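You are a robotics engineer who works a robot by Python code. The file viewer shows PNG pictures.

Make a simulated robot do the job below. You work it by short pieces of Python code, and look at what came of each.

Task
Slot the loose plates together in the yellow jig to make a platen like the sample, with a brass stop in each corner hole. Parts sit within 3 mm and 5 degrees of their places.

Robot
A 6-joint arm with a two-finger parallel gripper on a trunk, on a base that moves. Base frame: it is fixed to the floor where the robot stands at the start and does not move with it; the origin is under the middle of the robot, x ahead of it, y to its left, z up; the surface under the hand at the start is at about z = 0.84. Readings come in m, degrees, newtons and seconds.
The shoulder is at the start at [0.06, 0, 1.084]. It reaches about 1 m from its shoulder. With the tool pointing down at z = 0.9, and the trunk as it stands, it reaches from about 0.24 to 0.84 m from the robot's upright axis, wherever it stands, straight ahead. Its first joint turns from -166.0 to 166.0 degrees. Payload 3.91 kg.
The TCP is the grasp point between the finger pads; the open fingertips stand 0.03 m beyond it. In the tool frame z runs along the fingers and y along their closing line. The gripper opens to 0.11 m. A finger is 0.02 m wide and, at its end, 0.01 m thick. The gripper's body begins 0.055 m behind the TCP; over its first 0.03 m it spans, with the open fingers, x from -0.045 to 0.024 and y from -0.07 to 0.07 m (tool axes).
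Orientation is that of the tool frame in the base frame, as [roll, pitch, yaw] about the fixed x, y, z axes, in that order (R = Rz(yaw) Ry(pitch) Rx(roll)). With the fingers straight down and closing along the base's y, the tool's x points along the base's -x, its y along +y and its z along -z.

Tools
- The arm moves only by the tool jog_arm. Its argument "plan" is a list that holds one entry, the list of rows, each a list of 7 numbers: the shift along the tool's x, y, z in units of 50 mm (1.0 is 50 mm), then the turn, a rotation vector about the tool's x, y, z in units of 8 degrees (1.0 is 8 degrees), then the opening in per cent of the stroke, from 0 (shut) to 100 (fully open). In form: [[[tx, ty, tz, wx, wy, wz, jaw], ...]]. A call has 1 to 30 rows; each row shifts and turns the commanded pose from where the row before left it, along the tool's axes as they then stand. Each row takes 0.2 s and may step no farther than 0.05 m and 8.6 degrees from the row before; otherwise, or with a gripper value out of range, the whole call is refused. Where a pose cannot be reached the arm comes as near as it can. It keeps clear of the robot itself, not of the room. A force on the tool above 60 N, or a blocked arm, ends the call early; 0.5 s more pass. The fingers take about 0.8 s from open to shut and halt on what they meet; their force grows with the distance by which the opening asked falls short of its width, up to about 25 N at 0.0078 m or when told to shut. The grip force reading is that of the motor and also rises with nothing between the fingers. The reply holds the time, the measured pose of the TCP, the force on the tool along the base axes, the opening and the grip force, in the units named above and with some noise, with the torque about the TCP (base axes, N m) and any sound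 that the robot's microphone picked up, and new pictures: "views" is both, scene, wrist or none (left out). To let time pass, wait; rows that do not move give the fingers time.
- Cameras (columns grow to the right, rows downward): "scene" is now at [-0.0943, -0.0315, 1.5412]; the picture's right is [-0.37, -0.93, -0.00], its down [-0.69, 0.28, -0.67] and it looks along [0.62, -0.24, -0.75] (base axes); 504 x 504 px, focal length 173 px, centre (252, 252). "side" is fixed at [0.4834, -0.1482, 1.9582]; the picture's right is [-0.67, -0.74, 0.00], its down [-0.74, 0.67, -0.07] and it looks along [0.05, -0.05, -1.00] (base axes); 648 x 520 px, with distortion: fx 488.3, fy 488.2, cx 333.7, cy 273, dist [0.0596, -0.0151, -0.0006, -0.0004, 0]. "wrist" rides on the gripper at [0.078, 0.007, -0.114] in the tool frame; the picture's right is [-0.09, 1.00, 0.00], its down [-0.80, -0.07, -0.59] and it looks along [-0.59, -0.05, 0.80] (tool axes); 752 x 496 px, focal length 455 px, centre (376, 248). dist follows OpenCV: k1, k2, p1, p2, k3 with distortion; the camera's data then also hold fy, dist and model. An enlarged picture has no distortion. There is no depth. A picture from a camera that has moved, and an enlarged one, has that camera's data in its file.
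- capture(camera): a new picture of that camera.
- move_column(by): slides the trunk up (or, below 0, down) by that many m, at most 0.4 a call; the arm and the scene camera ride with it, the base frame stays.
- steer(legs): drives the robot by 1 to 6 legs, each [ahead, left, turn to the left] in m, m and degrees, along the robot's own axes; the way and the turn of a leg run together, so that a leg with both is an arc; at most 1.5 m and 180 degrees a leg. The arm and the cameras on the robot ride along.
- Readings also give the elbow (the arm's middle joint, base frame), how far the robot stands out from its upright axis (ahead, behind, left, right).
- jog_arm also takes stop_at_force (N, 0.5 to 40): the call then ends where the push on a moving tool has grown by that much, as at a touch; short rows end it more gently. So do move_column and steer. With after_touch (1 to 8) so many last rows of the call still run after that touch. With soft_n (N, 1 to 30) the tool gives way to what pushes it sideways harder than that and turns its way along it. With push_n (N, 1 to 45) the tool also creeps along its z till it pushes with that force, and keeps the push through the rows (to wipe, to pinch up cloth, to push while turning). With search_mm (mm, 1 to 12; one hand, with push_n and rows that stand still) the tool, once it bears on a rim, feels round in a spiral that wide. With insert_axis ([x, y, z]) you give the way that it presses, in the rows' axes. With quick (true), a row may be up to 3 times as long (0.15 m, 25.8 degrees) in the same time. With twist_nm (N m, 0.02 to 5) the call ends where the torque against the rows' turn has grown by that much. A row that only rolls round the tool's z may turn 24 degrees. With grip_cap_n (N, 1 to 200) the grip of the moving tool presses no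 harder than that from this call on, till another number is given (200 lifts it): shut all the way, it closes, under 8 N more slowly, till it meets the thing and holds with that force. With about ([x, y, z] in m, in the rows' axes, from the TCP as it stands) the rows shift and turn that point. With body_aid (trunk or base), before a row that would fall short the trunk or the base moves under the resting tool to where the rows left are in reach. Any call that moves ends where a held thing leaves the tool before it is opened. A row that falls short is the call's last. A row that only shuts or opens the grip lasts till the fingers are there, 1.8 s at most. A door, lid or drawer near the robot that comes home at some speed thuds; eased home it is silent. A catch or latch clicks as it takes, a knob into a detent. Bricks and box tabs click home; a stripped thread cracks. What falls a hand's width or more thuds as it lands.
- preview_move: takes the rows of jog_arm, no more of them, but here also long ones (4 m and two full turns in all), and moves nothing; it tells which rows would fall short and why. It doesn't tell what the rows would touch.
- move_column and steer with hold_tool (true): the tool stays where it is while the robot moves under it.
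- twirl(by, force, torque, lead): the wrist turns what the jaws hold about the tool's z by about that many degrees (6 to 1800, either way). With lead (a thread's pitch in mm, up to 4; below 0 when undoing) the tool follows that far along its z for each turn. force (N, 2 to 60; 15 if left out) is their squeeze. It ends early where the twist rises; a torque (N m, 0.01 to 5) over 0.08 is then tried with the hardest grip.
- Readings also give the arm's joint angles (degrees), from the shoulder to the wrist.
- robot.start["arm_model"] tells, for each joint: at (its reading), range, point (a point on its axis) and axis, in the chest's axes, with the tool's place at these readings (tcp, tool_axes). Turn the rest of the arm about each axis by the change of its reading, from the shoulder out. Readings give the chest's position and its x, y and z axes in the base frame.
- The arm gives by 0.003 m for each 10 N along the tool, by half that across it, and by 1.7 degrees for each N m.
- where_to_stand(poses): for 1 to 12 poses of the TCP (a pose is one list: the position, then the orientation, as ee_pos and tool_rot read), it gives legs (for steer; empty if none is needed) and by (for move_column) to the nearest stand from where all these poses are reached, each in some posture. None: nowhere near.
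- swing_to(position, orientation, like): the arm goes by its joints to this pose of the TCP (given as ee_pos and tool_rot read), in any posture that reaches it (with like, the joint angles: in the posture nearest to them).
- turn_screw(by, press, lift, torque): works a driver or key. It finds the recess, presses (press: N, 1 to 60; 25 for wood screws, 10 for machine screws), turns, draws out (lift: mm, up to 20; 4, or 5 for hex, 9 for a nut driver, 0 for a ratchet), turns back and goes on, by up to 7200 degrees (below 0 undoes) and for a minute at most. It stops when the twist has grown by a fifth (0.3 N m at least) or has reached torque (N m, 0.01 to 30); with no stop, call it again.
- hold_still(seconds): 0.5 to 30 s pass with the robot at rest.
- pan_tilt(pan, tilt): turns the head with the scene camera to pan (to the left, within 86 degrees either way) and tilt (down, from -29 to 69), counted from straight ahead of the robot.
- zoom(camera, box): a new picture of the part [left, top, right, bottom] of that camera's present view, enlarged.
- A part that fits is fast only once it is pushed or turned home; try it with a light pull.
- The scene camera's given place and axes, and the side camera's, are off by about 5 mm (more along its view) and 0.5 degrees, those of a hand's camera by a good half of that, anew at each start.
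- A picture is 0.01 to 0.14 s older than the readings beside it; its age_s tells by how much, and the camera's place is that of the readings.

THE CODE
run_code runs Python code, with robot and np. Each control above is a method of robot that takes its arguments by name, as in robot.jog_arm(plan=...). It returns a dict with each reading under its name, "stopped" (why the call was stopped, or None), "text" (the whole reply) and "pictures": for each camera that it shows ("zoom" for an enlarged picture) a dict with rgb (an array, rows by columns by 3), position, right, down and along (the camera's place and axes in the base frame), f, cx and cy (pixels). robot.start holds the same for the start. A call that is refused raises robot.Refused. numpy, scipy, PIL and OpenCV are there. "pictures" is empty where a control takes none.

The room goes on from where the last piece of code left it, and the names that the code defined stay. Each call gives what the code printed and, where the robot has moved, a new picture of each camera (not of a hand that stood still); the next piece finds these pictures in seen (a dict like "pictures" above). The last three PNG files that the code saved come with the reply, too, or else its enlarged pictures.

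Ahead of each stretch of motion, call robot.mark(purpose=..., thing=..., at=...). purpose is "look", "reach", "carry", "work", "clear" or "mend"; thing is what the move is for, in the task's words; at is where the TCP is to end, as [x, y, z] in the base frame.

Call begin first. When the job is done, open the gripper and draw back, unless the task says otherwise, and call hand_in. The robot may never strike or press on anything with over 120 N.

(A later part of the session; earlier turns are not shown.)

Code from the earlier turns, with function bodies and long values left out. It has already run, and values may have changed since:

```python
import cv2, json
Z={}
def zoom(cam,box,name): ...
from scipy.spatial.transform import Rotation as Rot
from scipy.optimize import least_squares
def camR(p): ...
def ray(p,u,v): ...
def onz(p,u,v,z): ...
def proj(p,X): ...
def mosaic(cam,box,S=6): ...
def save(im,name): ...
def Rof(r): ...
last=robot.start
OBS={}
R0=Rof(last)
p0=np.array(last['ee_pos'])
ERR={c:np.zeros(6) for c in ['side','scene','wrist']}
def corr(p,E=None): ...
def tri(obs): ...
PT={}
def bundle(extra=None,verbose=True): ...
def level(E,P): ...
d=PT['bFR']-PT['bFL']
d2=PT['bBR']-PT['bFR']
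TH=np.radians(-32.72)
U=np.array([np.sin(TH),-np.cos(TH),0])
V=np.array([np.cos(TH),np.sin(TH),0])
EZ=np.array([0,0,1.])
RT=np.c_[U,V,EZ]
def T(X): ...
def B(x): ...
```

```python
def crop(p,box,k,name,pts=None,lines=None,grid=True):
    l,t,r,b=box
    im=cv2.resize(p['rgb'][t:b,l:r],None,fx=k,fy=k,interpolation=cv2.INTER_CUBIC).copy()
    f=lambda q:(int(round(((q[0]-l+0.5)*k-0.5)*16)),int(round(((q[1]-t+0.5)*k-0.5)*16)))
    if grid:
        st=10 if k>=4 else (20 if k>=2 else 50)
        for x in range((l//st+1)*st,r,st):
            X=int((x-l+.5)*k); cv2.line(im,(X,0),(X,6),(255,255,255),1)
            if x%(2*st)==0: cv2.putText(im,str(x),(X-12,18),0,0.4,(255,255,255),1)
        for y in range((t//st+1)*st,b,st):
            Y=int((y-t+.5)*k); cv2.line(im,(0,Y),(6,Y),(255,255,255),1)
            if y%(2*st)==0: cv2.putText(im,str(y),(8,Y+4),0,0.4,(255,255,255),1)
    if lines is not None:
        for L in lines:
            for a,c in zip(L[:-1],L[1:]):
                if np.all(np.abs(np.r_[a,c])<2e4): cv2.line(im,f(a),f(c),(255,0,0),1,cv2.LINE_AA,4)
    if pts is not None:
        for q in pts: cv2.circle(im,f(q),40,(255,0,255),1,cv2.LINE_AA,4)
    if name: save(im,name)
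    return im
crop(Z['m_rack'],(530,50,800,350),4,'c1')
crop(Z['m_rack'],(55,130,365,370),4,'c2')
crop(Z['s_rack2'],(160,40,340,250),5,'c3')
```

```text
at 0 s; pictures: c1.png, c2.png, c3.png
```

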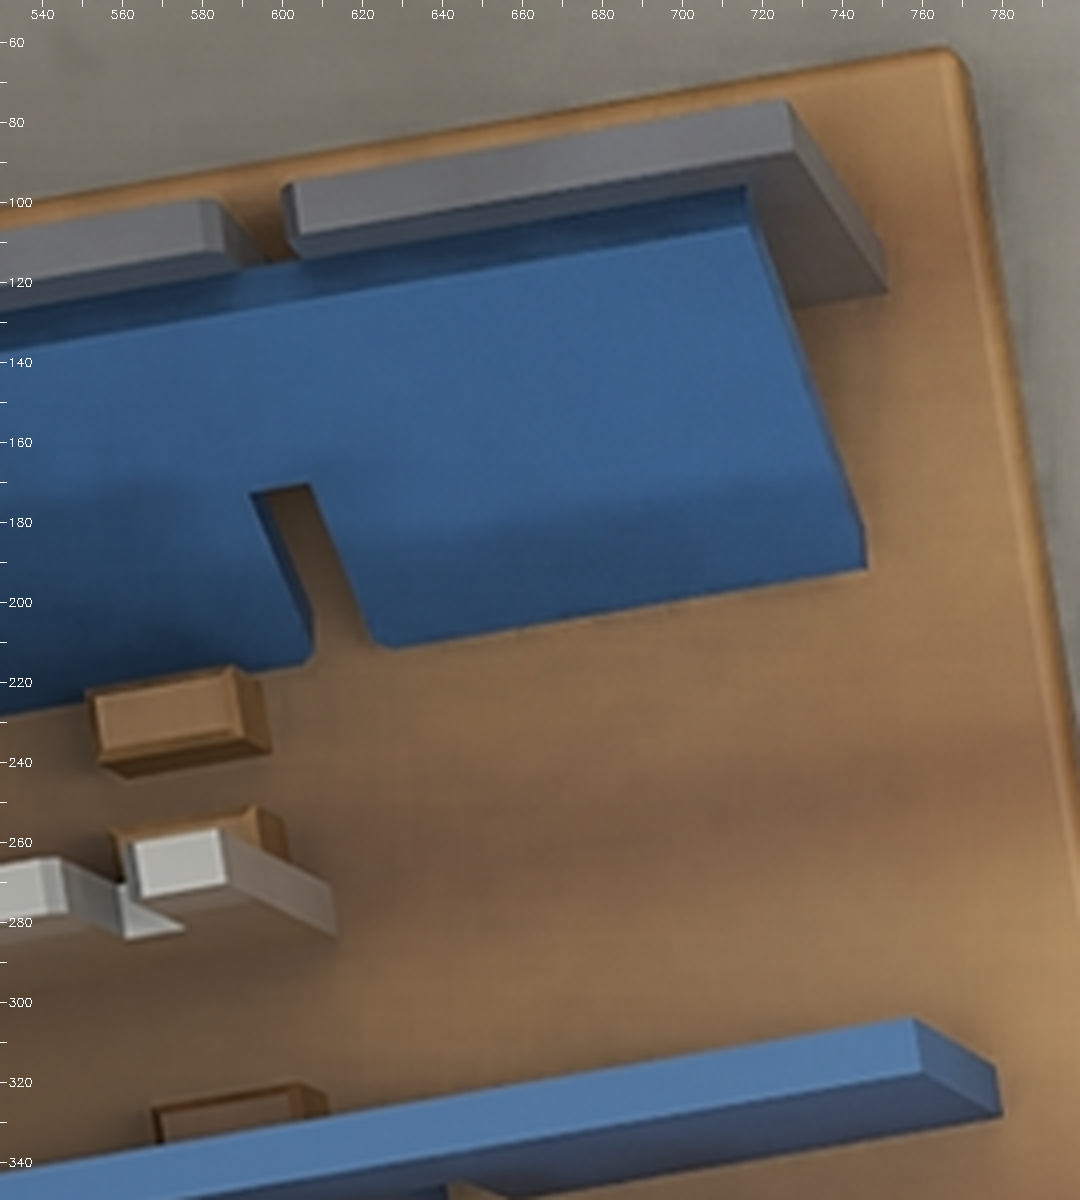

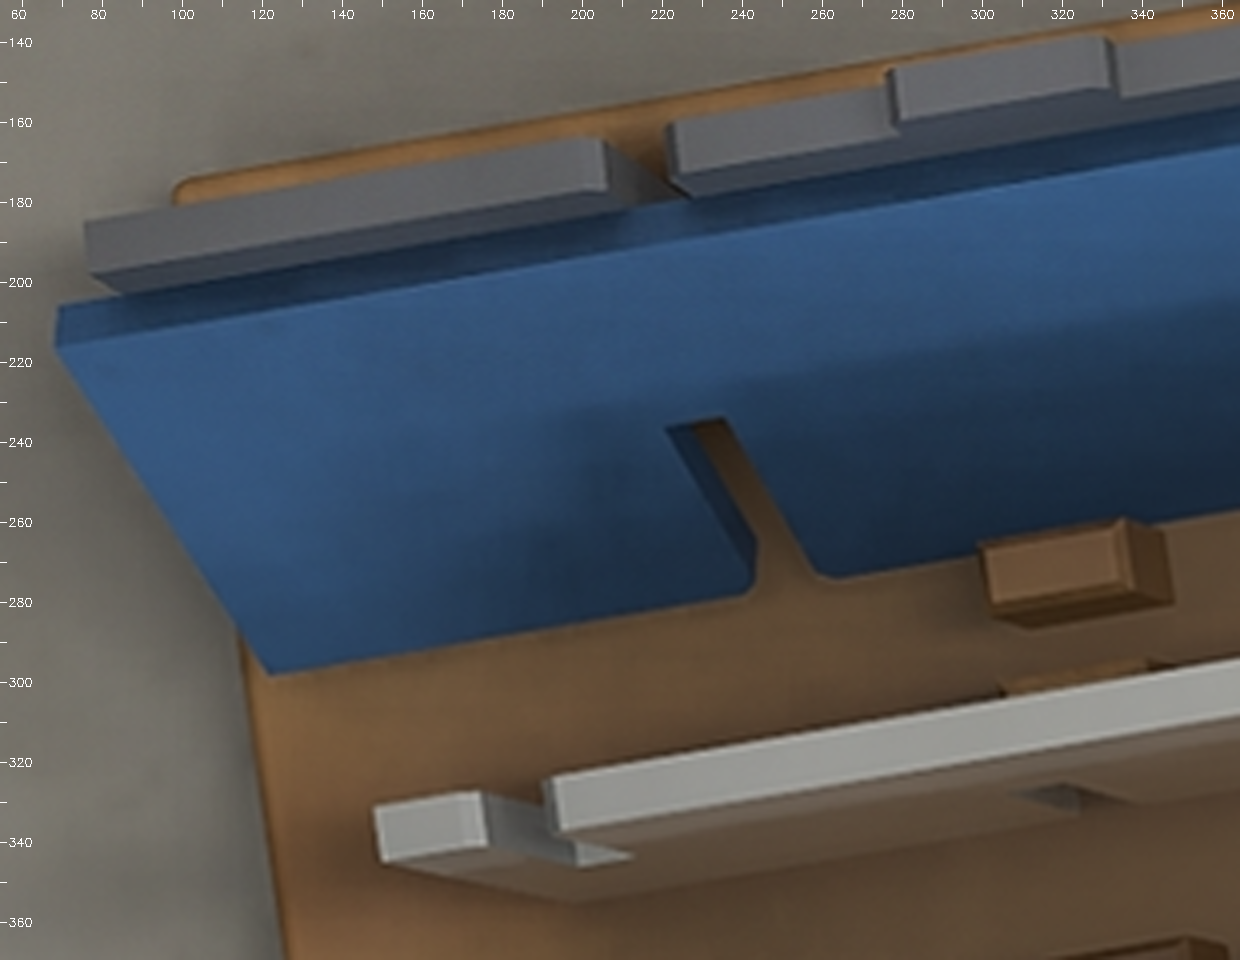

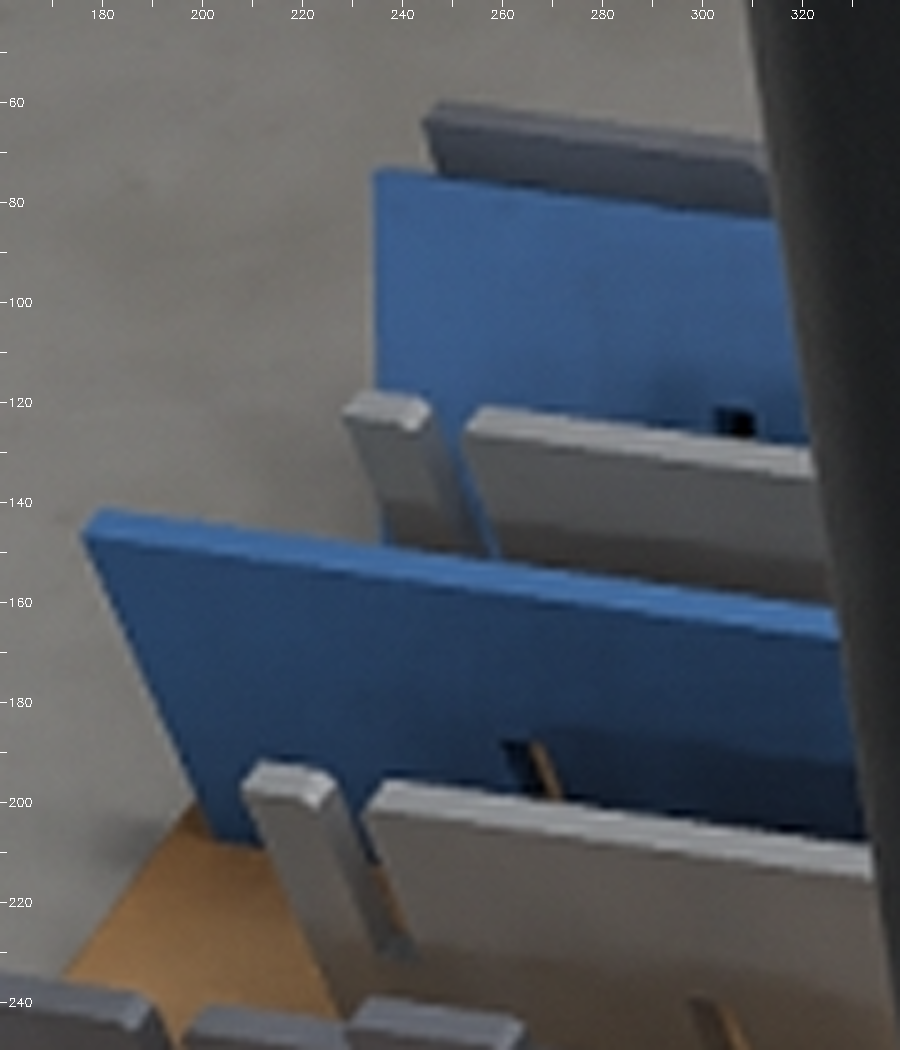

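```python
P=corr(Z['m_rack']); Q=corr(Z['s_rack2'])
print('B2 top front left',T(tri([(P,(68,216)),(Q,(234,74))])))
print('G2 top front left',T(tri([(P,(77,197)),(Q,(244,64))])))
print('B1 top front left',T(tri([(P,(106,429)),(Q,(175.5,146))])))
print('B1 bot front left',T(tri([(P,(155,436)),(Q,(203,207))])))
print('W1 bot left',T(onz(Q,203,392,0.846)))
def pr(n,uv,z): print(n,T(onz(P,*uv,z)))
pr('G2 top R back',(726,74),.8965);pr('G2 top R front',(728,87),.8965);pr('G2 bot R front',(751,122),.846)
pr('B2 top R back',(716,96),.886);pr('B2 top R front',(716.5,106),.889);pr('B2 bot R front',(746,191.5),.849)
pr('B2 top L front',(68,216),.889);pr('B2 bot L front',(122,298),.849)
pr('block top BL',(551,222),.856);pr('block top BR',(588,216),.856);pr('block bot FR',(597,238),.846);pr('block bot FL',(561,244),.846)
pr('B1 top R back',(758,304),.8965);pr('B1 top R front',(760,317),.8965);pr('B1 bot R front',(780,328),.846)
pr('W3 top R back',(584,256.5),.8965);pr('W3 top R front',(586,270),.8965);pr('W3 bot R front',(614,284),.846)
pr('W3 top L back',(148,331),.8965);pr('W3 top L front',(150,345),.8965)
for n,uv in dict(G1L=(143,639),G1s1=(282,617),G1t1a=(347,604),G1t1b=(402,595),G1s2=(473,584),G1t2a=(540,571),G1t2b=(595,562),G1s3=(664,551),G1R=(801,526),W1L=(363,778),W1s1=(398,772),W1s2=(769,705),W1R=(802,699),W2L=(235,511),W2R=(673,437)).items(): pr(n,uv,.8965)
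for uv in [(405,835),(399,799),(389,728),(384,692),(660,791),(654,755),(643,684),(637,648)]: pr('blk',uv,.856)
P=corr(Z['m_jig'])
for uv in [(164,369),(166,387),(189,518),(192,535),(799,261),(802,277),(825,409),(828,425)]: pr('pocket',uv,.862)
crop(Z['m_jig'],(680,220,870,480),4,'c1');crop(Z['m_jig'],(120,320,310,580),4,'c2')
crop(Z['m_rack'],(330,500,840,660),2,'c3')
```

```text
B2 top front left [-0.5283  0.6888  0.8925]
G2 top front left [-0.5224  0.6941  0.8974]
B1 top front left [-0.524   0.6086  0.8983]
B1 bot front left [-0.524   0.6086  0.8489]
W1 bot left [-0.45    0.4649  0.846 ]
G2 top R back [-0.2825  0.6988  0.8965]
G2 top R front [-0.2826  0.694   0.8965]
G2 bot R front [-0.283   0.6889  0.846 ]
B2 top R back [-0.2889  0.6935  0.886 ]
B2 top R front [-0.2889  0.6892  0.889 ]
B2 bot R front [-0.2888  0.6624  0.849 ]
B2 top L front [-0.5293  0.6896  0.889 ]
B2 bot L front [-0.5284  0.6626  0.849 ]
block top BL [-0.3622  0.6624  0.856 ]
block top BR [-0.3481  0.6623  0.856 ]
block bot FR [-0.3479  0.655   0.846 ]
block bot FL [-0.3618  0.655   0.846 ]
B1 top R back [-0.2845  0.6136  0.8965]
B1 top R front [-0.2846  0.6088  0.8965]
B1 bot R front [-0.2848  0.6091  0.846 ]
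W3 top R back [-0.344   0.6415  0.8965]
W3 top R front [-0.3441  0.6365  0.8965]
W3 bot R front [-0.3443  0.6365  0.846 ]
W3 top L back [-0.5041  0.6417  0.8965]
W3 top L front [-0.5041  0.6365  0.8965]
G1L [-0.5222  0.5319  0.8965]
G1s1 [-0.4717  0.5311  0.8965]
G1t1a [-0.4479  0.5317  0.8965]
G1t1b [-0.4279  0.5316  0.8965]
G1s2 [-0.4021  0.5311  0.8965]
G1t2a [-0.3775  0.5316  0.8965]
G1t2b [-0.3575  0.5314  0.8965]
G1s3 [-0.3323  0.5311  0.8965]
G1R [-0.2821  0.5315  0.8965]
W1L [-0.4517  0.4692  0.8965]
W1s1 [-0.439   0.4691  0.8965]
W1s2 [-0.3039  0.47    0.8965]
W1R [-0.2918  0.4701  0.8965]
W2L [-0.4827  0.5718  0.8965]
W2R [-0.3226  0.5712  0.8965]
blk [-0.4515  0.4449  0.856 ]
blk [-0.4517  0.4584  0.856 ]
blk [-0.4513  0.4851  0.856 ]
blk [-0.4511  0.4986  0.856 ]
blk [-0.3554  0.4447  0.856 ]
blk [-0.3555  0.4583  0.856 ]
blk [-0.3554  0.485   0.856 ]
blk [-0.3555  0.4986  0.856 ]
pocket [-0.1823  0.563   0.862 ]
pocket [-0.1827  0.5562  0.862 ]
pocket [-0.1824  0.5065  0.862 ]
pocket [-0.1824  0.5001  0.862 ]
pocket [0.0592 0.5623 0.862 ]
pocket [0.0593 0.5562 0.862 ]
pocket [0.0587 0.506  0.862 ]
pocket [0.0587 0.4999 0.862 ]
at 0 s; pictures: c1.png, c2.png, c3.png
```

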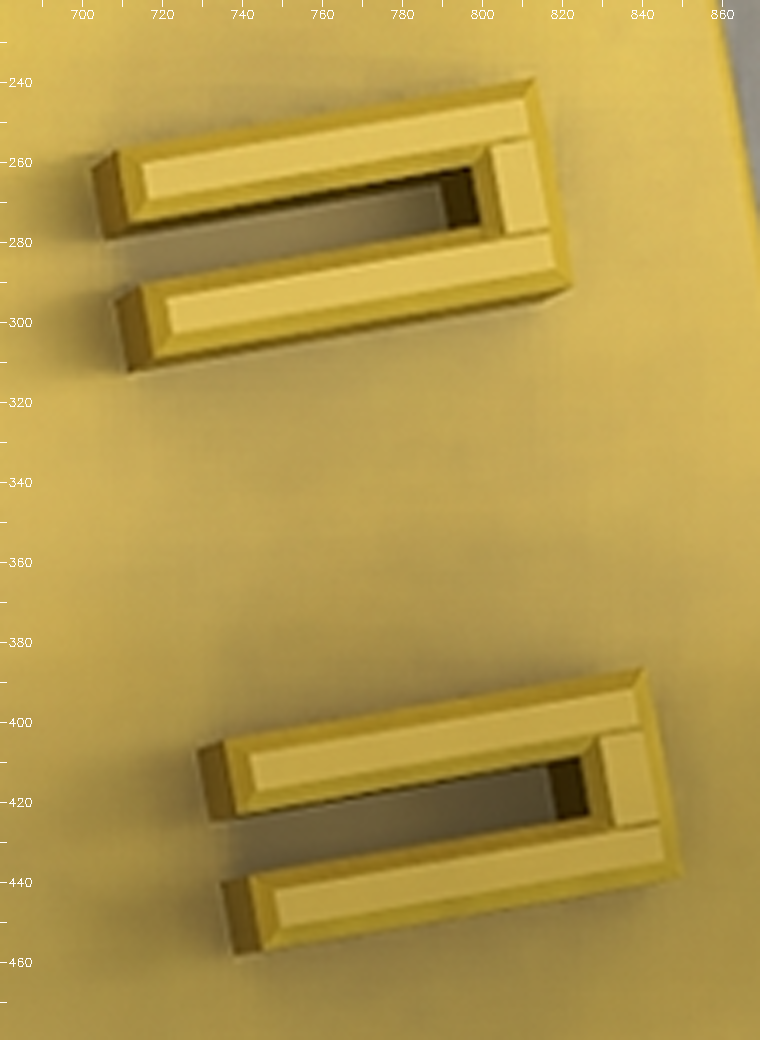

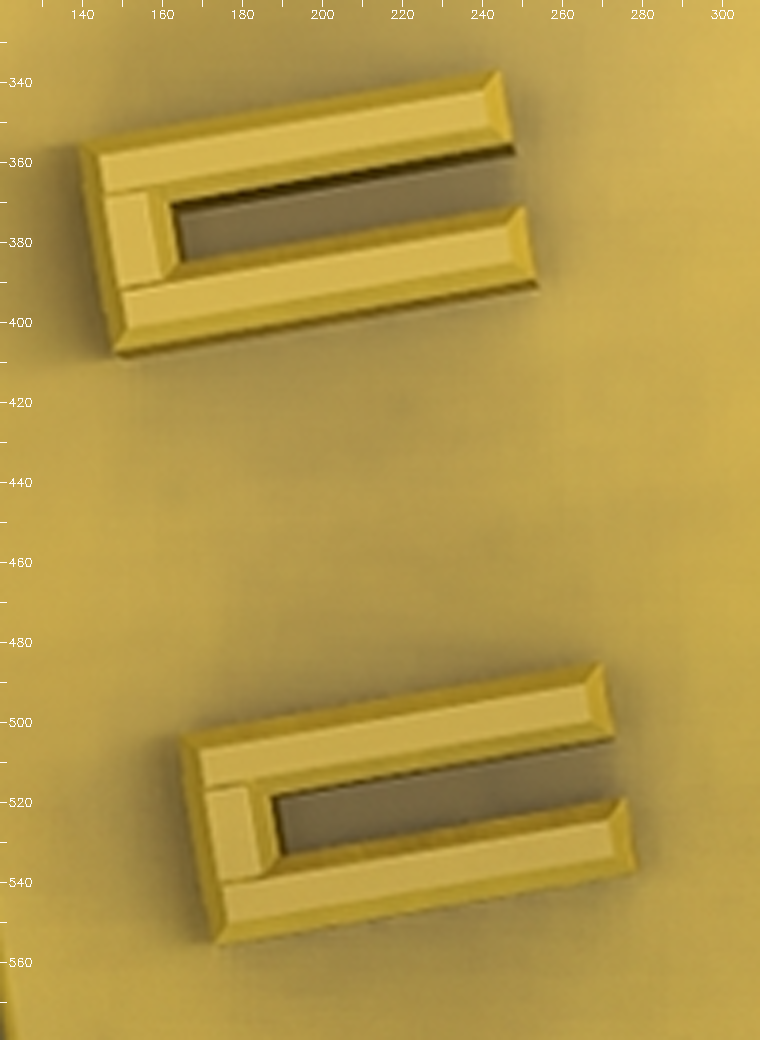

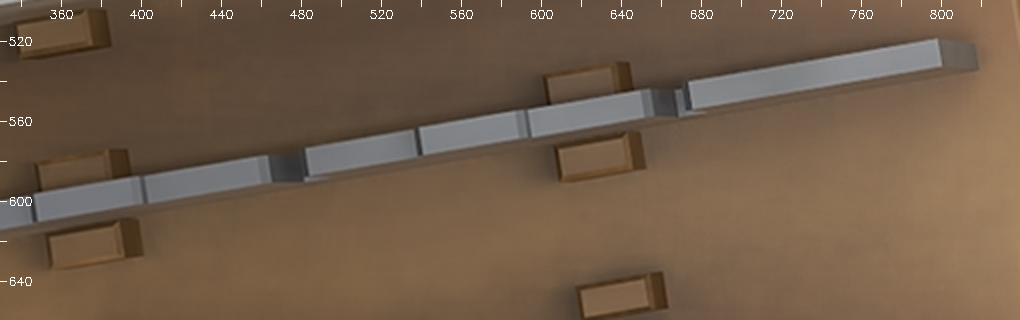

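```python
AM=robot.start['arm_model']
def fk(q,chest=np.array([0,0,1.0836]),full=False):
    R=np.eye(3); t=np.zeros(3); pts=[]
    for i in range(7):
        a=np.array(AM['axis'][i]); p=np.array(AM['point'][i]); pts.append(R@p+t+chest)
        if np.linalg.norm(a)<.5: continue
        Ri=Rot.from_rotvec(a/np.linalg.norm(a)*np.radians(q[i]-AM['at'][i])).as_matrix()
        t=t+R@(p-Ri@p); R=R@Ri
    o=(R@np.array(AM['tcp'])+t+chest, R@np.array(AM['tool_axes']).T)
    return o+(np.array(pts),) if full else o
def ik(p,R,q0,chest=np.array([0,0,1.0836])):
    idx=[0,1,3,4,5,6]
    def f(x):
        q=np.zeros(7);q[idx]=x; a,b=fk(q,chest); return np.r_[a-p,0.2*Rot.from_matrix(b@R.T).as_rotvec()]
    s=least_squares(f,np.array(q0)[idx]); q=np.zeros(7);q[idx]=s.x; return q.round(1),round(float(np.linalg.norm(s.fun)),4)
def Rt(x,z):
    x=B(np.array(x,float));z=B(np.array(z,float)); z/=np.linalg.norm(z); x-=z*(x@z); x/=np.linalg.norm(x); return np.c_[x,np.cross(z,x),z]
def rpy(R): return Rot.from_matrix(R).as_euler('xyz',degrees=True)
def pose(x,R): return [float(a) for a in np.r_[B(x),rpy(R)]]
q0=AM['at']
RU=Rt([1,0,0],[0,0,-1]); RV=Rt([0,-1,0],[0,0,-1])
s12,c12=np.sin(np.radians(14)),np.cos(np.radians(14))
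tests=dict(G1=([-.402,.532,.90],RU),G2=([-.40,.692,.90],RU),B2=([-.54,.685,.90],Rt([1,0,0],[-s12,0,-c12])),st4=([.352,.671,.89],RV),
 pickA=([.277,.42,.865],Rt([1,0,0],[0,1,0])),pickB=([.277,.42,.865],Rt([-1,0,0],[0,1,0])),
 placeA=([-.063,.44,.90],Rt([1,0,0],[0,1,0])),placeB=([-.063,.44,.90],Rt([-1,0,0],[0,1,0])),outA=([-.063,.405,.90],Rt([1,0,0],[0,1,0])))
import warnings; warnings.filterwarnings('ignore')
for n,(x,R) in tests.items():
    qq=q0 if n[0] not in 'po' else [60,40,0,130,0,-80,90 if n[-1]=='B' else -90]
    print(n,ik(B(x),R,qq),ik(B(x),R,qq,np.array([0,0,0.9])), robot.where_to_stand(poses=[pose(x,R)])['text'])
print(robot.where_to_stand(poses=[pose(*tests[n]) for n in ['pickA','placeA','outA']])['text'])
print(robot.where_to_stand(poses=[pose(*tests[n]) for n in tests])['text'])
```

```text
G1 (array([-10.8,  58.1,   0. ,  67.2,   0.1,  54.8, -46.5]), 0.0) (array([-10.8,  44.7,   0. ,  59.4,   0.1,  75.9, -46.5]), 0.0) legs: []
by: 0.0
G2 (array([ -2.1,  74.7,   0. ,  30.1,   0.1,  75.2, -55.3]), 0.0) (array([ -2. ,  66.3,   0. ,  18. ,   0.1,  95.7, -55.2]), 0.0) legs: [[0.15, 0.0, 0.0]]
by: 0.0
B2 (array([ -7.7,  84.3,   0. ,   8. ,  10.9,  78.7, -50.9]), 0.0) (array([ -7.7,  82.3,   0. , -16.5,  11. , 103.8, -45.9]), 0.0047) legs: [[0.15, 0.0, 0.0]]
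by: 0.0
st4 (array([ 59.4,  74.1,   0. ,  33.4,   0. ,  72.6, -26.7]), 0.0) (array([ 59.4,  64.5,   0. ,  23.2,   0. ,  92.3, -26.7]), 0.0) legs: [[0.075, -0.075, 0.0]]
by: 0.0
pickA (array([ 88.8,  78.4,   0. , 112.2, -56.5, -95.8, -98.7]), 0.0) (array([ 88.8,  49. ,   0. , 122.4, -56.4, -85.2, -82.8]), 0.0) legs: []
by: 0.0
pickB (array([ 88.8,  78.4,   0. , 112.2, -56.5, -95.8,  81.3]), 0.0) (array([ 88.8,  49. ,   0. , 122.4, -56.3, -85.2,  97.2]), 0.0) legs: []
by: 0.0
placeA (array([   6. ,   84.1,    0. ,  124.3,   29.8, -115.1,  -76.3]), 0.0) (array([  5.6,  39.3,   0. , 136.8,  27.2, -86.5, -91.7]), 0.0) legs: []
by: 0.0
placeB (array([   6. ,   84.2,    0. ,  124.3,   29.8, -115.1,  103.7]), 0.0) (array([  5.6,  39.3,   0. , 136.8,  27.2, -86.5,  88.3]), 0.0) legs: []
by: 0.0
outA (array([   1.6,   89.6,    0. ,  126.9,   36.9, -120.6,  -69. ]), 0.0) (array([  0.5,  41.7,   0. , 141.7,  32.3, -92.8, -88.1]), 0.0) legs: [[-0.075, 0.0, 0.0]]
by: 0.0
legs: [[-0.075, 0.0, 0.0]]
by: 0.0
legs: [[0.45, 0.0, 0.0], [0.0, 0.0, -30.0]]
by: -0.2
at 0 s; pictures: scene, wrist, side
```

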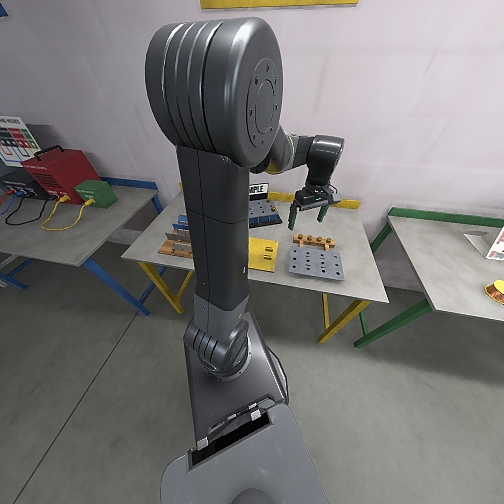

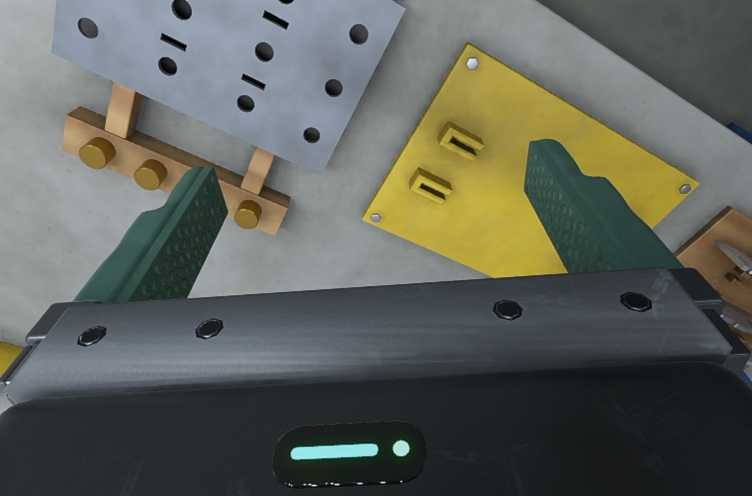

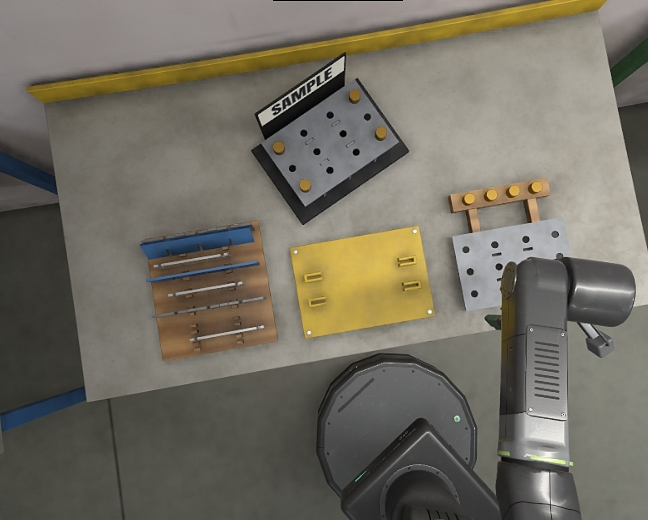

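```python
from scipy.spatial.transform import Slerp
CMD=dict(p=np.array(last['ee_pos'],float),R=Rof(last),jaw=100.)
def torows(poses,start=None):
    p,R=(CMD['p'],CMD['R']) if start is None else start
    rows=[]
    for p2,R2,j in poses:
        rows.append([float(a) for a in np.r_[R.T@(p2-p)/0.05,np.degrees(Rot.from_matrix(R.T@R2).as_rotvec())/8,j]]); p,R=p2,R2
    return rows
def prev(lst): 
    return robot.preview_move(plan=[torows([(B(x),R,20) for x,R in lst])])['text']
print(prev([([-.4,.55,1.0],RU),tests['G2'],tests['B2']]))
print(prev([([-.4,.55,1.0],RU),tests['G2'],([-.54,.685,.90],RU)]))
for k in 'AB':
    Rh=tests['pick'+k][1]
    print(k,prev([([.277,.40,1.0],Rh),([.277,.385,.865],Rh),tests['pick'+k],([.277,.42,.93],Rh),([-.063,.44,.93],Rh),tests['place'+k],([-.063,.405,.90],Rh)]))
```

```text
every row is in reach
would fall short: row 3 (row 3: joint 3 at its end (1 is at the shoulder); short by 0.032 m and 0.0 degrees; no clear posture reaches the last pose from here; it does with the base 0.1 m ahead and 0.0 to the left; it does with the tool turned by [-16.0, -25.0, 0.0] degrees about the base axes; with body_aid the robot looks for a place from which the rows are in reach)
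A would fall short: row 1, 2, 3, 4, 5, 6, 7 (row 1: joint 6 at its end (1 is at the shoulder); short by 0.089 m and 46.0 degrees; the last pose is in reach with the trunk moved by -0.1 m; with body_aid the robot looks for a place from which the rows are in reach)
B would fall short: row 5, 6, 7 (row 5: the arm would meet the robot's body; short by 0.126 m and 0.0 degrees; the last pose is in reach with the trunk moved by -0.1 m; with body_aid the robot looks for a place from which the rows are in reach)
at 0 s; pictures: scene, wrist, side
```

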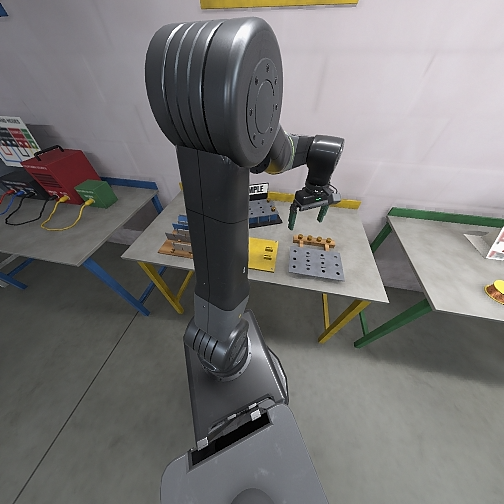

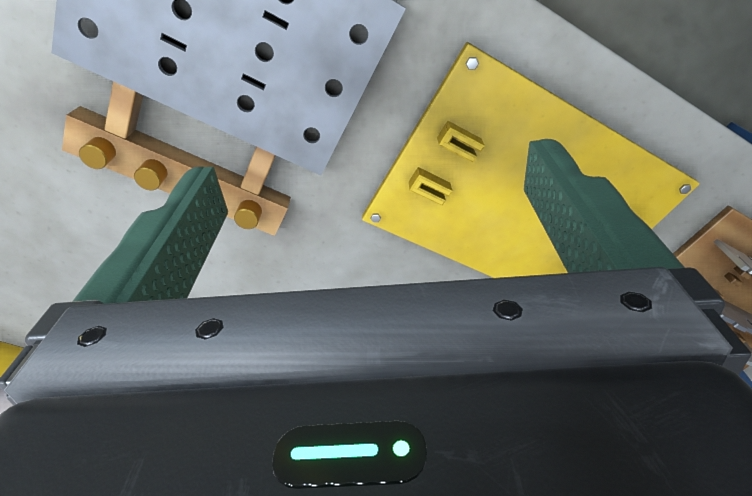

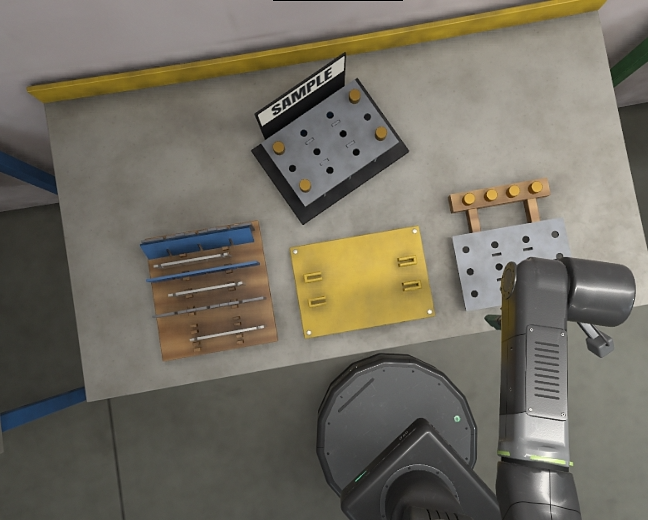

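```python
LOG=[]
def path(wps,vmax=0.046,wmax=8.0,acc=0.016,blend=0.04):
    # wps: (table xyz, R or None, jaw or None)
    P=[CMD['p']];Rs=[CMD['R']];J=[CMD['jaw']]
    for x,R,j in wps:
        P.append(B(np.array(x,float)));Rs.append(Rs[-1] if R is None else R);J.append(J[-1] if j is None else j)
    P=np.array(P);n=len(P)-1
    ang=[np.degrees(Rot.from_matrix(Rs[i].T@Rs[i+1]).magnitude()) for i in range(n)]
    L=np.array([max(np.linalg.norm(P[i+1]-P[i]),ang[i]/wmax*vmax,1e-6) for i in range(n)]);S=np.r_[0,np.cumsum(L)]
    sl=Slerp(S,Rot.from_matrix(np.array(Rs)))
    lin=lambda s:np.array([np.interp(s,S,P[:,k]) for k in range(3)])
    def pos(s):
        for i in range(1,n):
            b=min(blend,L[i-1]*.5,L[i]*.5)
            if abs(s-S[i])<b:
                t=(s-S[i]+b)/(2*b); return (1-t)**2*lin(S[i]-b)+2*t*(1-t)*P[i]+t*t*lin(S[i]+b)
        return lin(s)
    N=1
    while True:
        k=np.arange(N); v=np.minimum(vmax,acc*(np.minimum(k,N-1-k)+.6))
        if v.sum()>=S[-1]: break
        N+=1
    ss=np.minimum(np.cumsum(v)/v.sum()*S[-1],S[-1])
    out=[];jl=CMD['jaw']
    for s in ss:
        j=float(np.interp(s,S,J)); tgt=J[min(n,int(np.searchsorted(S,s)))]
        if abs(j-tgt)<3: j=tgt
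        if abs(j-jl)<3 and j!=tgt: j=jl
        jl=j; out.append((pos(s),sl(s).as_matrix(),j))
    return out
def show(r):
    R=Rof(r); e=T(np.degrees(Rot.from_matrix(R@CMD['R'].T).as_rotvec()))
    print('t',r['time'],'stop',r['stopped'],'| pos',T(r['ee_pos']),'cmd',T(CMD['p']),'rot err',e.round(2),'F',T(r['force']).round(1),'M',T(r['ft_torque']).round(2),'gap',r['finger_gap'],'grip',r['grip_force'])
    ex={k:v for k,v in r.items() if k not in robot.start and k!='pictures'}
    if ex: print('   ',ex)
def run(poses,**kw):
    global last
    for i in range(0,len(poses),30):
        ch=poses[i:i+30]
        r=robot.jog_arm(plan=[torows(ch)],**kw); last=r; LOG.append(r)
        if r['stopped'] or 'push_n' in kw or 'soft_n' in kw:
            CMD.update(p=np.array(r['ee_pos'],float),R=Rof(r),jaw=ch[-1][2]); show(r); print(r['text'][:300]); return r
        CMD.update(p=ch[-1][0],R=ch[-1][1],jaw=ch[-1][2])
    show(r); return r
def mark(purpose,thing,x): robot.mark(purpose=purpose,thing=thing,at=[float(a) for a in B(np.array(x,float))])
def wview(name,box=[0,0,752,320],S=3):
    Z[name]=mosaic('wrist',box,S); Z[name].update(cam='wrist',r=last,cmd=dict(CMD))
    R=Rof(last); print('cam in tool',R.T@(Z[name]['position']-np.array(last['ee_pos'])))
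    return Z[name]
x=[-0.4021,0.5315,0.948]
mark('reach','grey plate',[x[0],x[1],0.905])
ps=path([([-0.4021,0.5315,1.0],RU,18),(x,RU,18)]); print(len(ps))
run(ps)
p=wview('w1'); save(p['rgb'][:,500:1750],'w1')
```

```text
17
t 4.4 stop None | pos [-0.3996  0.5307  0.9455] cmd [-0.4021  0.5315  0.948 ] rot err [ 0.2  -0.1  -0.08] F [-0.5  0.8  0.9] M [-0.01  0.01  0.01] gap 0.0201 grip 0.1
    {"joints allow a turn about the tool's z of": [210.0, -120.0]}
cam in tool [ 0.0767  0.0072 -0.113 ]
at 4 s; pictures: scene, wrist, side, w1.png
```

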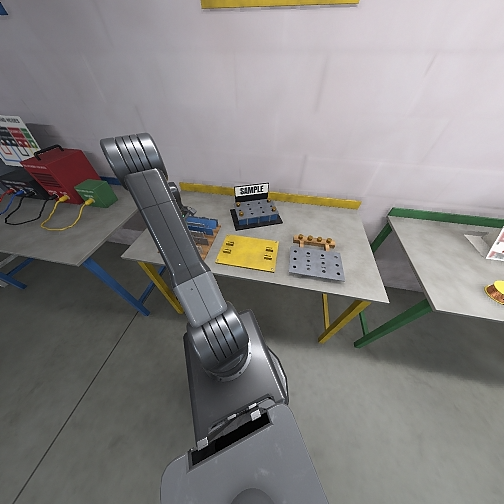

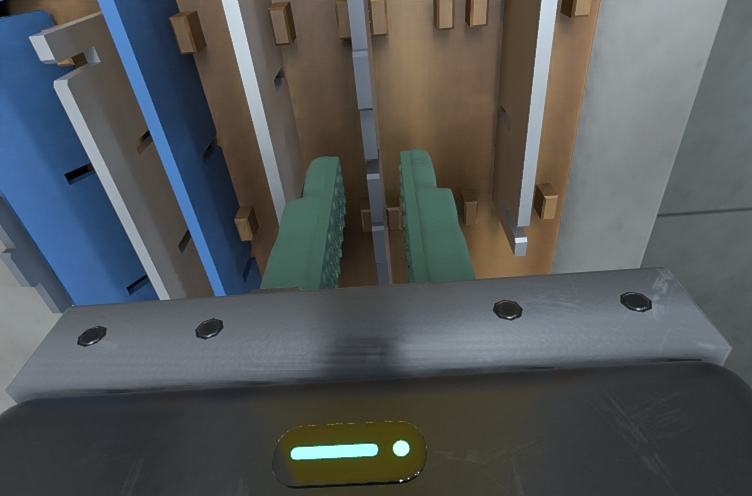

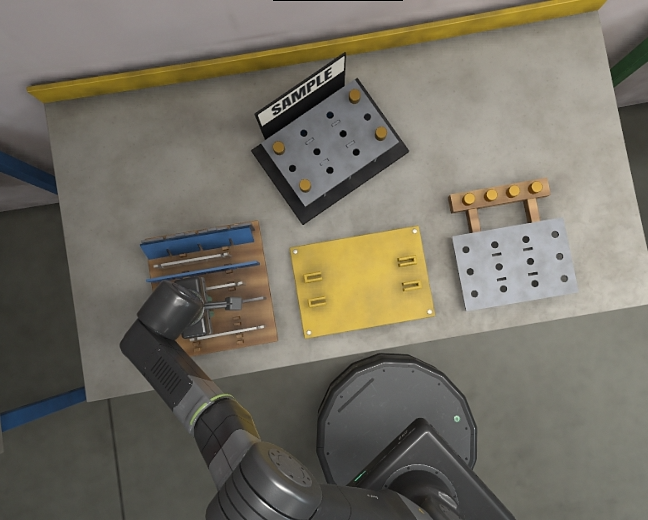

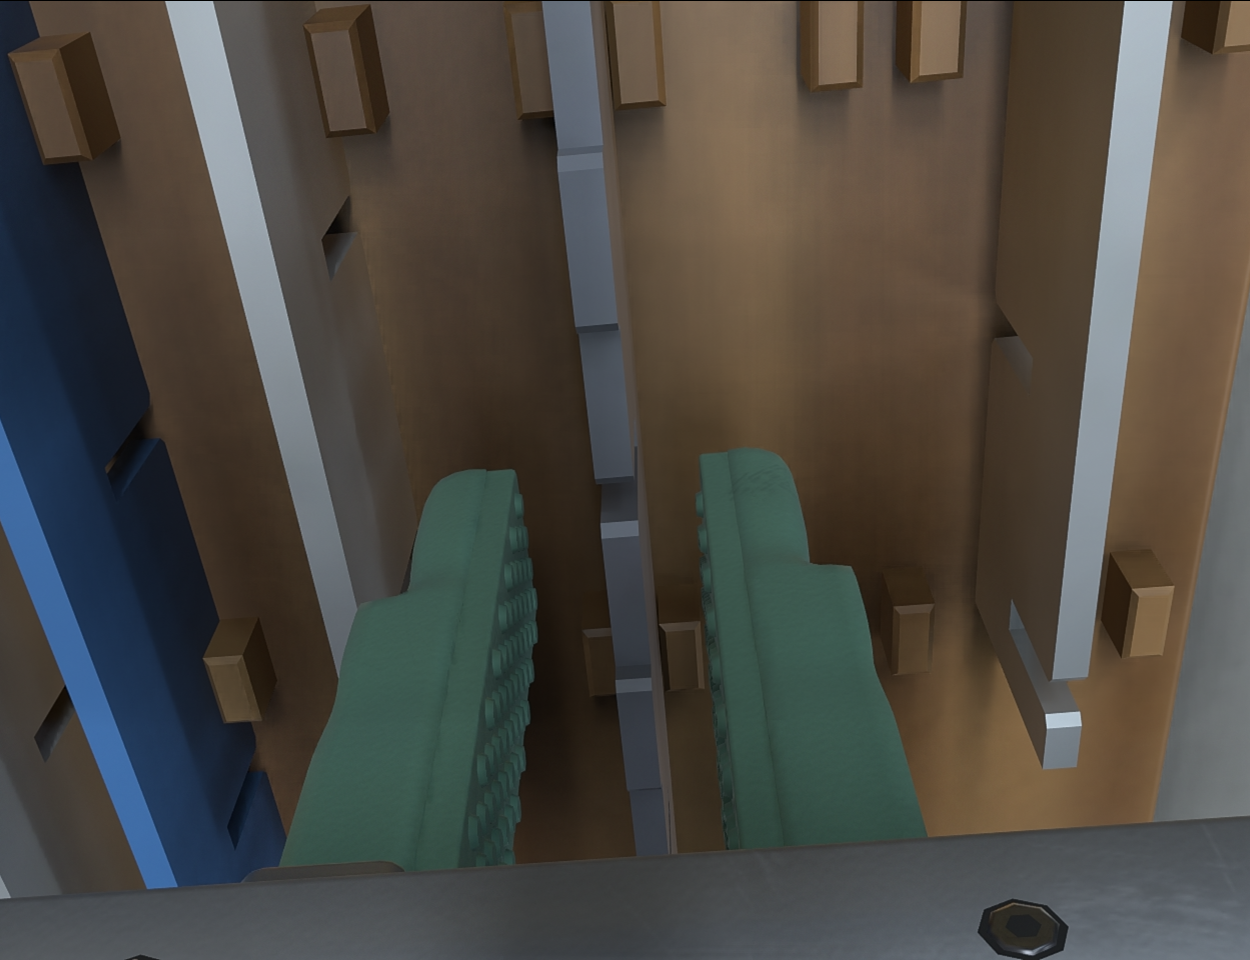

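```python
Z['m_top2']=mosaic('side',[440,170,590,325]);Z['m_top2']['cam']='side'
Z['s1']=mosaic('scene',[170,180,360,300],S=6);Z['s1']['cam']='scene'
print(Z['s1']['position'],Z['s0']['position'],last['chest position'],last['joint angles'],last['chest axes'])
save(Z['s1'],'c1'); crop(Z['w1'],(0,0,600,960),1,'c2'); crop(Z['m_rack'],(300,340,720,860),2,'c3')
```

```text
[-0.0921 -0.0293  1.5413] [-0.0943 -0.0315  1.5412] [0.0012, 0.0, 1.0837] [-10.9, 53.6, 0.0, 67.5, -0.3, 58.7, -46.1] [[1.0, 0.0, -0.0017], [0.0, 1.0, -0.0003], [0.0017, 0.0003, 1.0]]
at 4 s; pictures: c1.png, c2.png, c3.png
```

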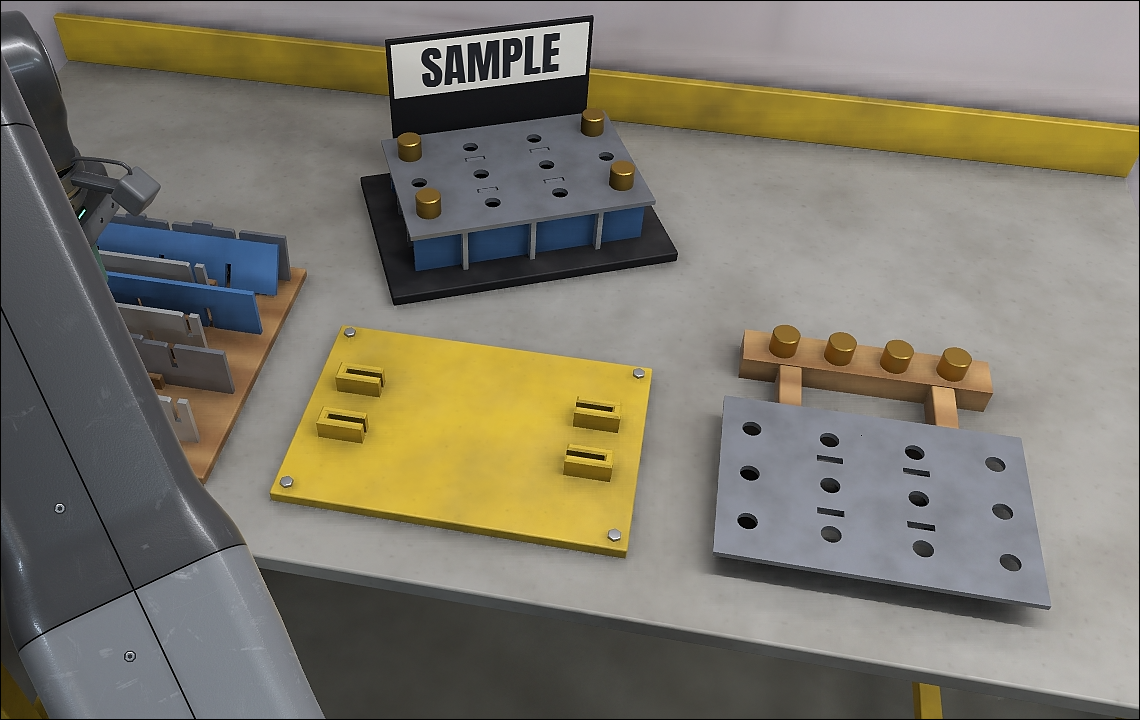

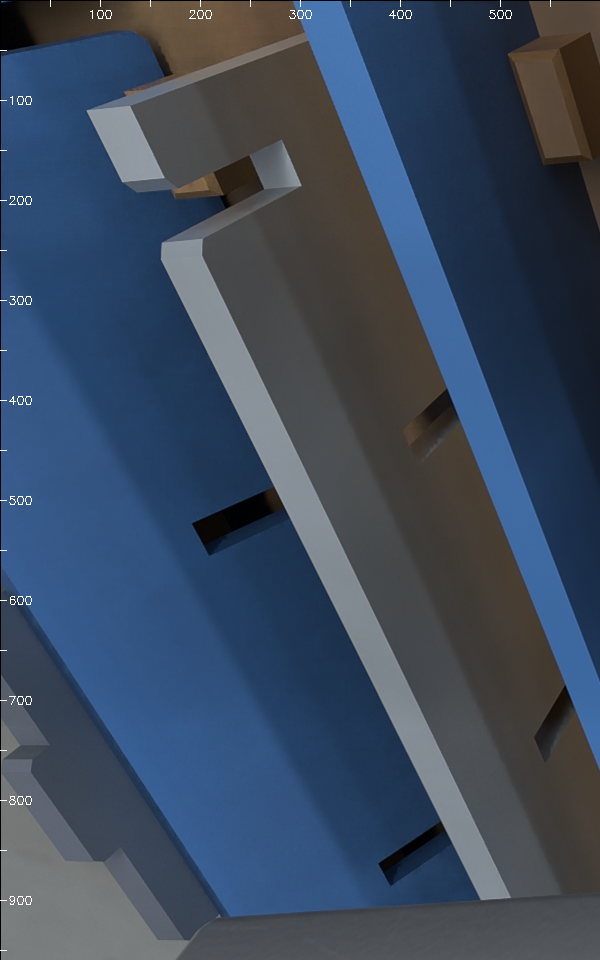

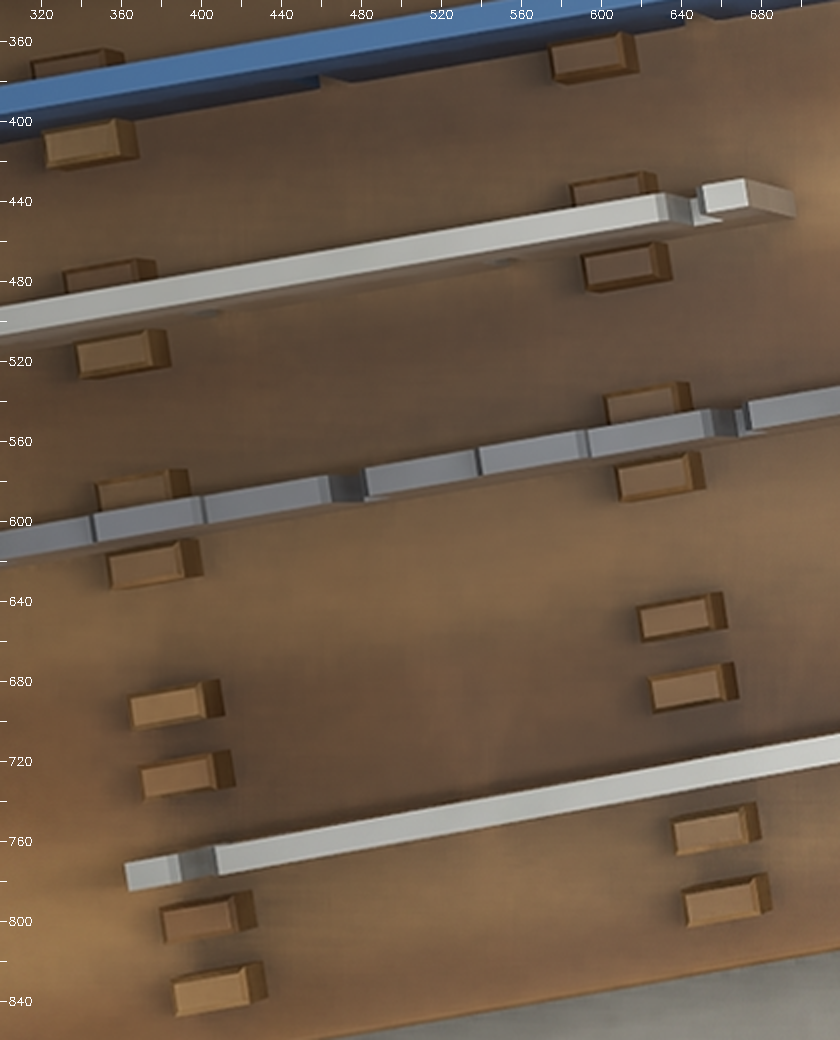

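```python
OBS['w1']=dict(W1L=(1560,768),W3R=(109,108),k1BL=(1648,624),k2FL=(1412,642),k3FL=(1182,658),k5FL=(733,691),k5FR=(547,108),k4FR=(841,79),G1ta=(1097,324),G1tb=(1081,170),G1sa=(1120,537),G1sb=(1114,477))
OBS['m_rack'].update(W1L=(362.3,777.5),W3R=(585,263.2),k1BL=(398.5,799),k2FL=(388.3,727.5),k3FL=(371.5,621.7),k5FL=(340.3,411.7),k5FR=(593.3,368),k4FR=(609,473),G1ta=(540,570),G1tb=(588.5,561.7),G1sa=(461,584),G1sb=(483,580))
OBS['s1']=dict(bBL=(350,331),bBR=(639,372.5),bFL=(286.5,481),bFR=(615,534),st1=(786,333),st4=(957,356.5),hB1=(752,429),hF1=(747.5,521),hB4=(995,464),tBL=(724,397),tFL=(713,552),tFR=(1051,605),W3R=(205,265),W1R=(187,400))
OBS['s0']['tFR']=(1168,604)
for k in OBS: OBS[k].pop('rFL',None);OBS[k].pop('rFR',None)
TC=np.array([0.0777,0.0072,-0.1137])
RC=Rot.from_matrix([Rof(robot.start).T@camR(Z['w0']),Rof(last).T@camR(Z['w1'])]).mean().as_matrix()
print(RC, Rof(last).T@camR(Z['w1']))
def toolpose(p):
    R=camR(p)@RC.T; return np.array(p['position'])-R@TC,R
FING=[('w0',(1,-1),.1101,(641,502)),('w0',(-1,-1),.1101,(685,637)),('w0',(1,1),.1101,(1589,424)),('w0',(-1,1),.1101,(1571,569)),('w1',(1,-1),.0200,(1015,470)),('w1',(1,1),.0200,(1201,454))]
def fingres(E):
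    r=[]
    for k,(sx,sy),g,uv in FING:
        t,R=toolpose(Z[k]); r.append(proj(corr(Z[k],E),t+R@np.array([sx*.0098,sy*(g/2+.0007),.03]))[0]-uv)
    return np.array(r)
GROUPS=[['bBR','bFR','bFL','bBL'],['hB1','hB2','hB3','hB4','hM1','hM2','hF1','tBL','tBR','tFL'],['st1','st2','st3','st4'],['k1BL','k2FL','k3FL','k5FL','k5FR','k4FR'],['W1L','W3R','G1sa','G1sb','W1R']]
DIST=[('hB1','hB4',.2),('hB1','hF1',.1),('tBL','tBR',.25),('bFL','bFR',.276),('bFR','bBR',.186),('W1L','W1R',.16)]
def extra(E,P):
    r=[fingres(E).ravel()/5]
    for g in GROUPS:
        z=np.array([P[n][2] for n in g if n in P]); r.append((z-z.mean())/0.0003)
    r.append(np.array([(np.linalg.norm(P[a]-P[b])-d)/.0003 for a,b,d in DIST if a in P and b in P]))
    return np.concatenate(r)
del OBS['s0']['tFR']
print(fingres(ERR)); s=bundle(extra); print(fingres(ERR))
def resid(k):
    for n,uv in OBS[k].items():
        if n in PT: print(k,n,T(PT[n]),(proj(corr(Z[k]),PT[n])[0]-uv).round(1))
resid('w1');resid('s1')
t,R=toolpose(Z['w1']);print(T(t),T(np.degrees(Rot.from_matrix(R@RU.T).as_rotvec())))
```

```text
[[-0.0862 -0.801  -0.5924]
 [ 0.9963 -0.0685 -0.0524]
 [ 0.0014 -0.5947  0.804 ]] [[-0.0865 -0.801  -0.5924]
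 [ 0.9962 -0.0687 -0.0526]
 [ 0.0015 -0.5948  0.8039]]
[[ 8.7686 12.1971]
 [ 9.8814 15.4641]
 [ 9.7903 14.1307]
 [ 8.9032 17.1344]
 [10.4    14.0893]
 [ 6.4926 15.4942]]
rms 1.9489561817883474 max 33.21585617767823
side [-1.7963 -0.4757 -0.0086] [-0.0283  0.0678 -0.0256]
scene [-1.5925  2.9613  3.7994] [-0.3661 -0.1633 -0.2712]
wrist [ 0.6383  2.2893 -3.8876] [-0.0518  0.2423 -0.0226]
[[ 0.3626 -3.2431]
 [ 1.6464  1.0539]
 [ 0.4064  0.4949]
 [-0.1484  4.3454]
 [ 1.7483 -0.6477]
 [-2.3449  1.1032]]
w1 W1L [-0.4531  0.4684  0.8995] [0.1 0.4]
w1 W3R [-0.3462  0.6381  0.8996] [-0.2 -0.2]
w1 k1BL [-0.4512  0.4453  0.8644] [-1.1  0.7]
w1 k2FL [-0.4515  0.4848  0.8643] [0.4 0. ]
w1 k3FL [-0.4515  0.5243  0.8643] [0.2 0.4]
w1 k5FL [-0.4516  0.6035  0.8643] [ 0. -0.]
w1 k5FR [-0.3562  0.6041  0.8644] [ 0.2 -0.4]
w1 k4FR [-0.3561  0.5639  0.8643] [-0.  0.]
w1 G1ta [-0.378   0.531   0.9043] [0.1 0. ]
w1 G1tb [-0.358   0.5305  0.9155] [-0. -0.]
w1 G1sa [-0.4084  0.5311  0.8998] [ 0.  -0.6]
w1 G1sb [-0.3998  0.5311  0.8997] [ 0. -0.]
s1 bBL [-0.2025  0.6243  0.8537] [-0.1  0.5]
s1 bBR [0.0734 0.6246 0.8537] [-0.4 -0.1]
s1 bFL [-0.2021  0.438   0.8536] [0.4 0.3]
s1 bFR [0.0739 0.4386 0.8536] [-0.3  0.2]
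s1 st1 [0.2005 0.6719 0.8826] [0.4 0.8]
s1 st4 [0.3508 0.6727 0.8825] [ 0.2 -0.2]
s1 hB1 [0.1757 0.562  0.868 ] [-0.3 -0.3]
s1 hF1 [0.1758 0.462  0.868 ] [-0.3 -0.1]
s1 hB4 [0.3758 0.5624 0.8681] [-0.3  0.1]
s1 tBL [0.1506 0.5964 0.8681] [ 0.2 -1.3]
s1 tFL [0.1508 0.427  0.868 ] [-0.  -0.6]
s1 W3R [-0.3462  0.6381  0.8996] [-1.7  0.4]
s1 W1R [-0.2932  0.4703  0.8999] [0.3 0.2]
[-0.4006  0.5308  0.9448] [ 0.2019 -0.0937 -0.0958]
at 4 s; pictures: none, as the robot has not moved
```

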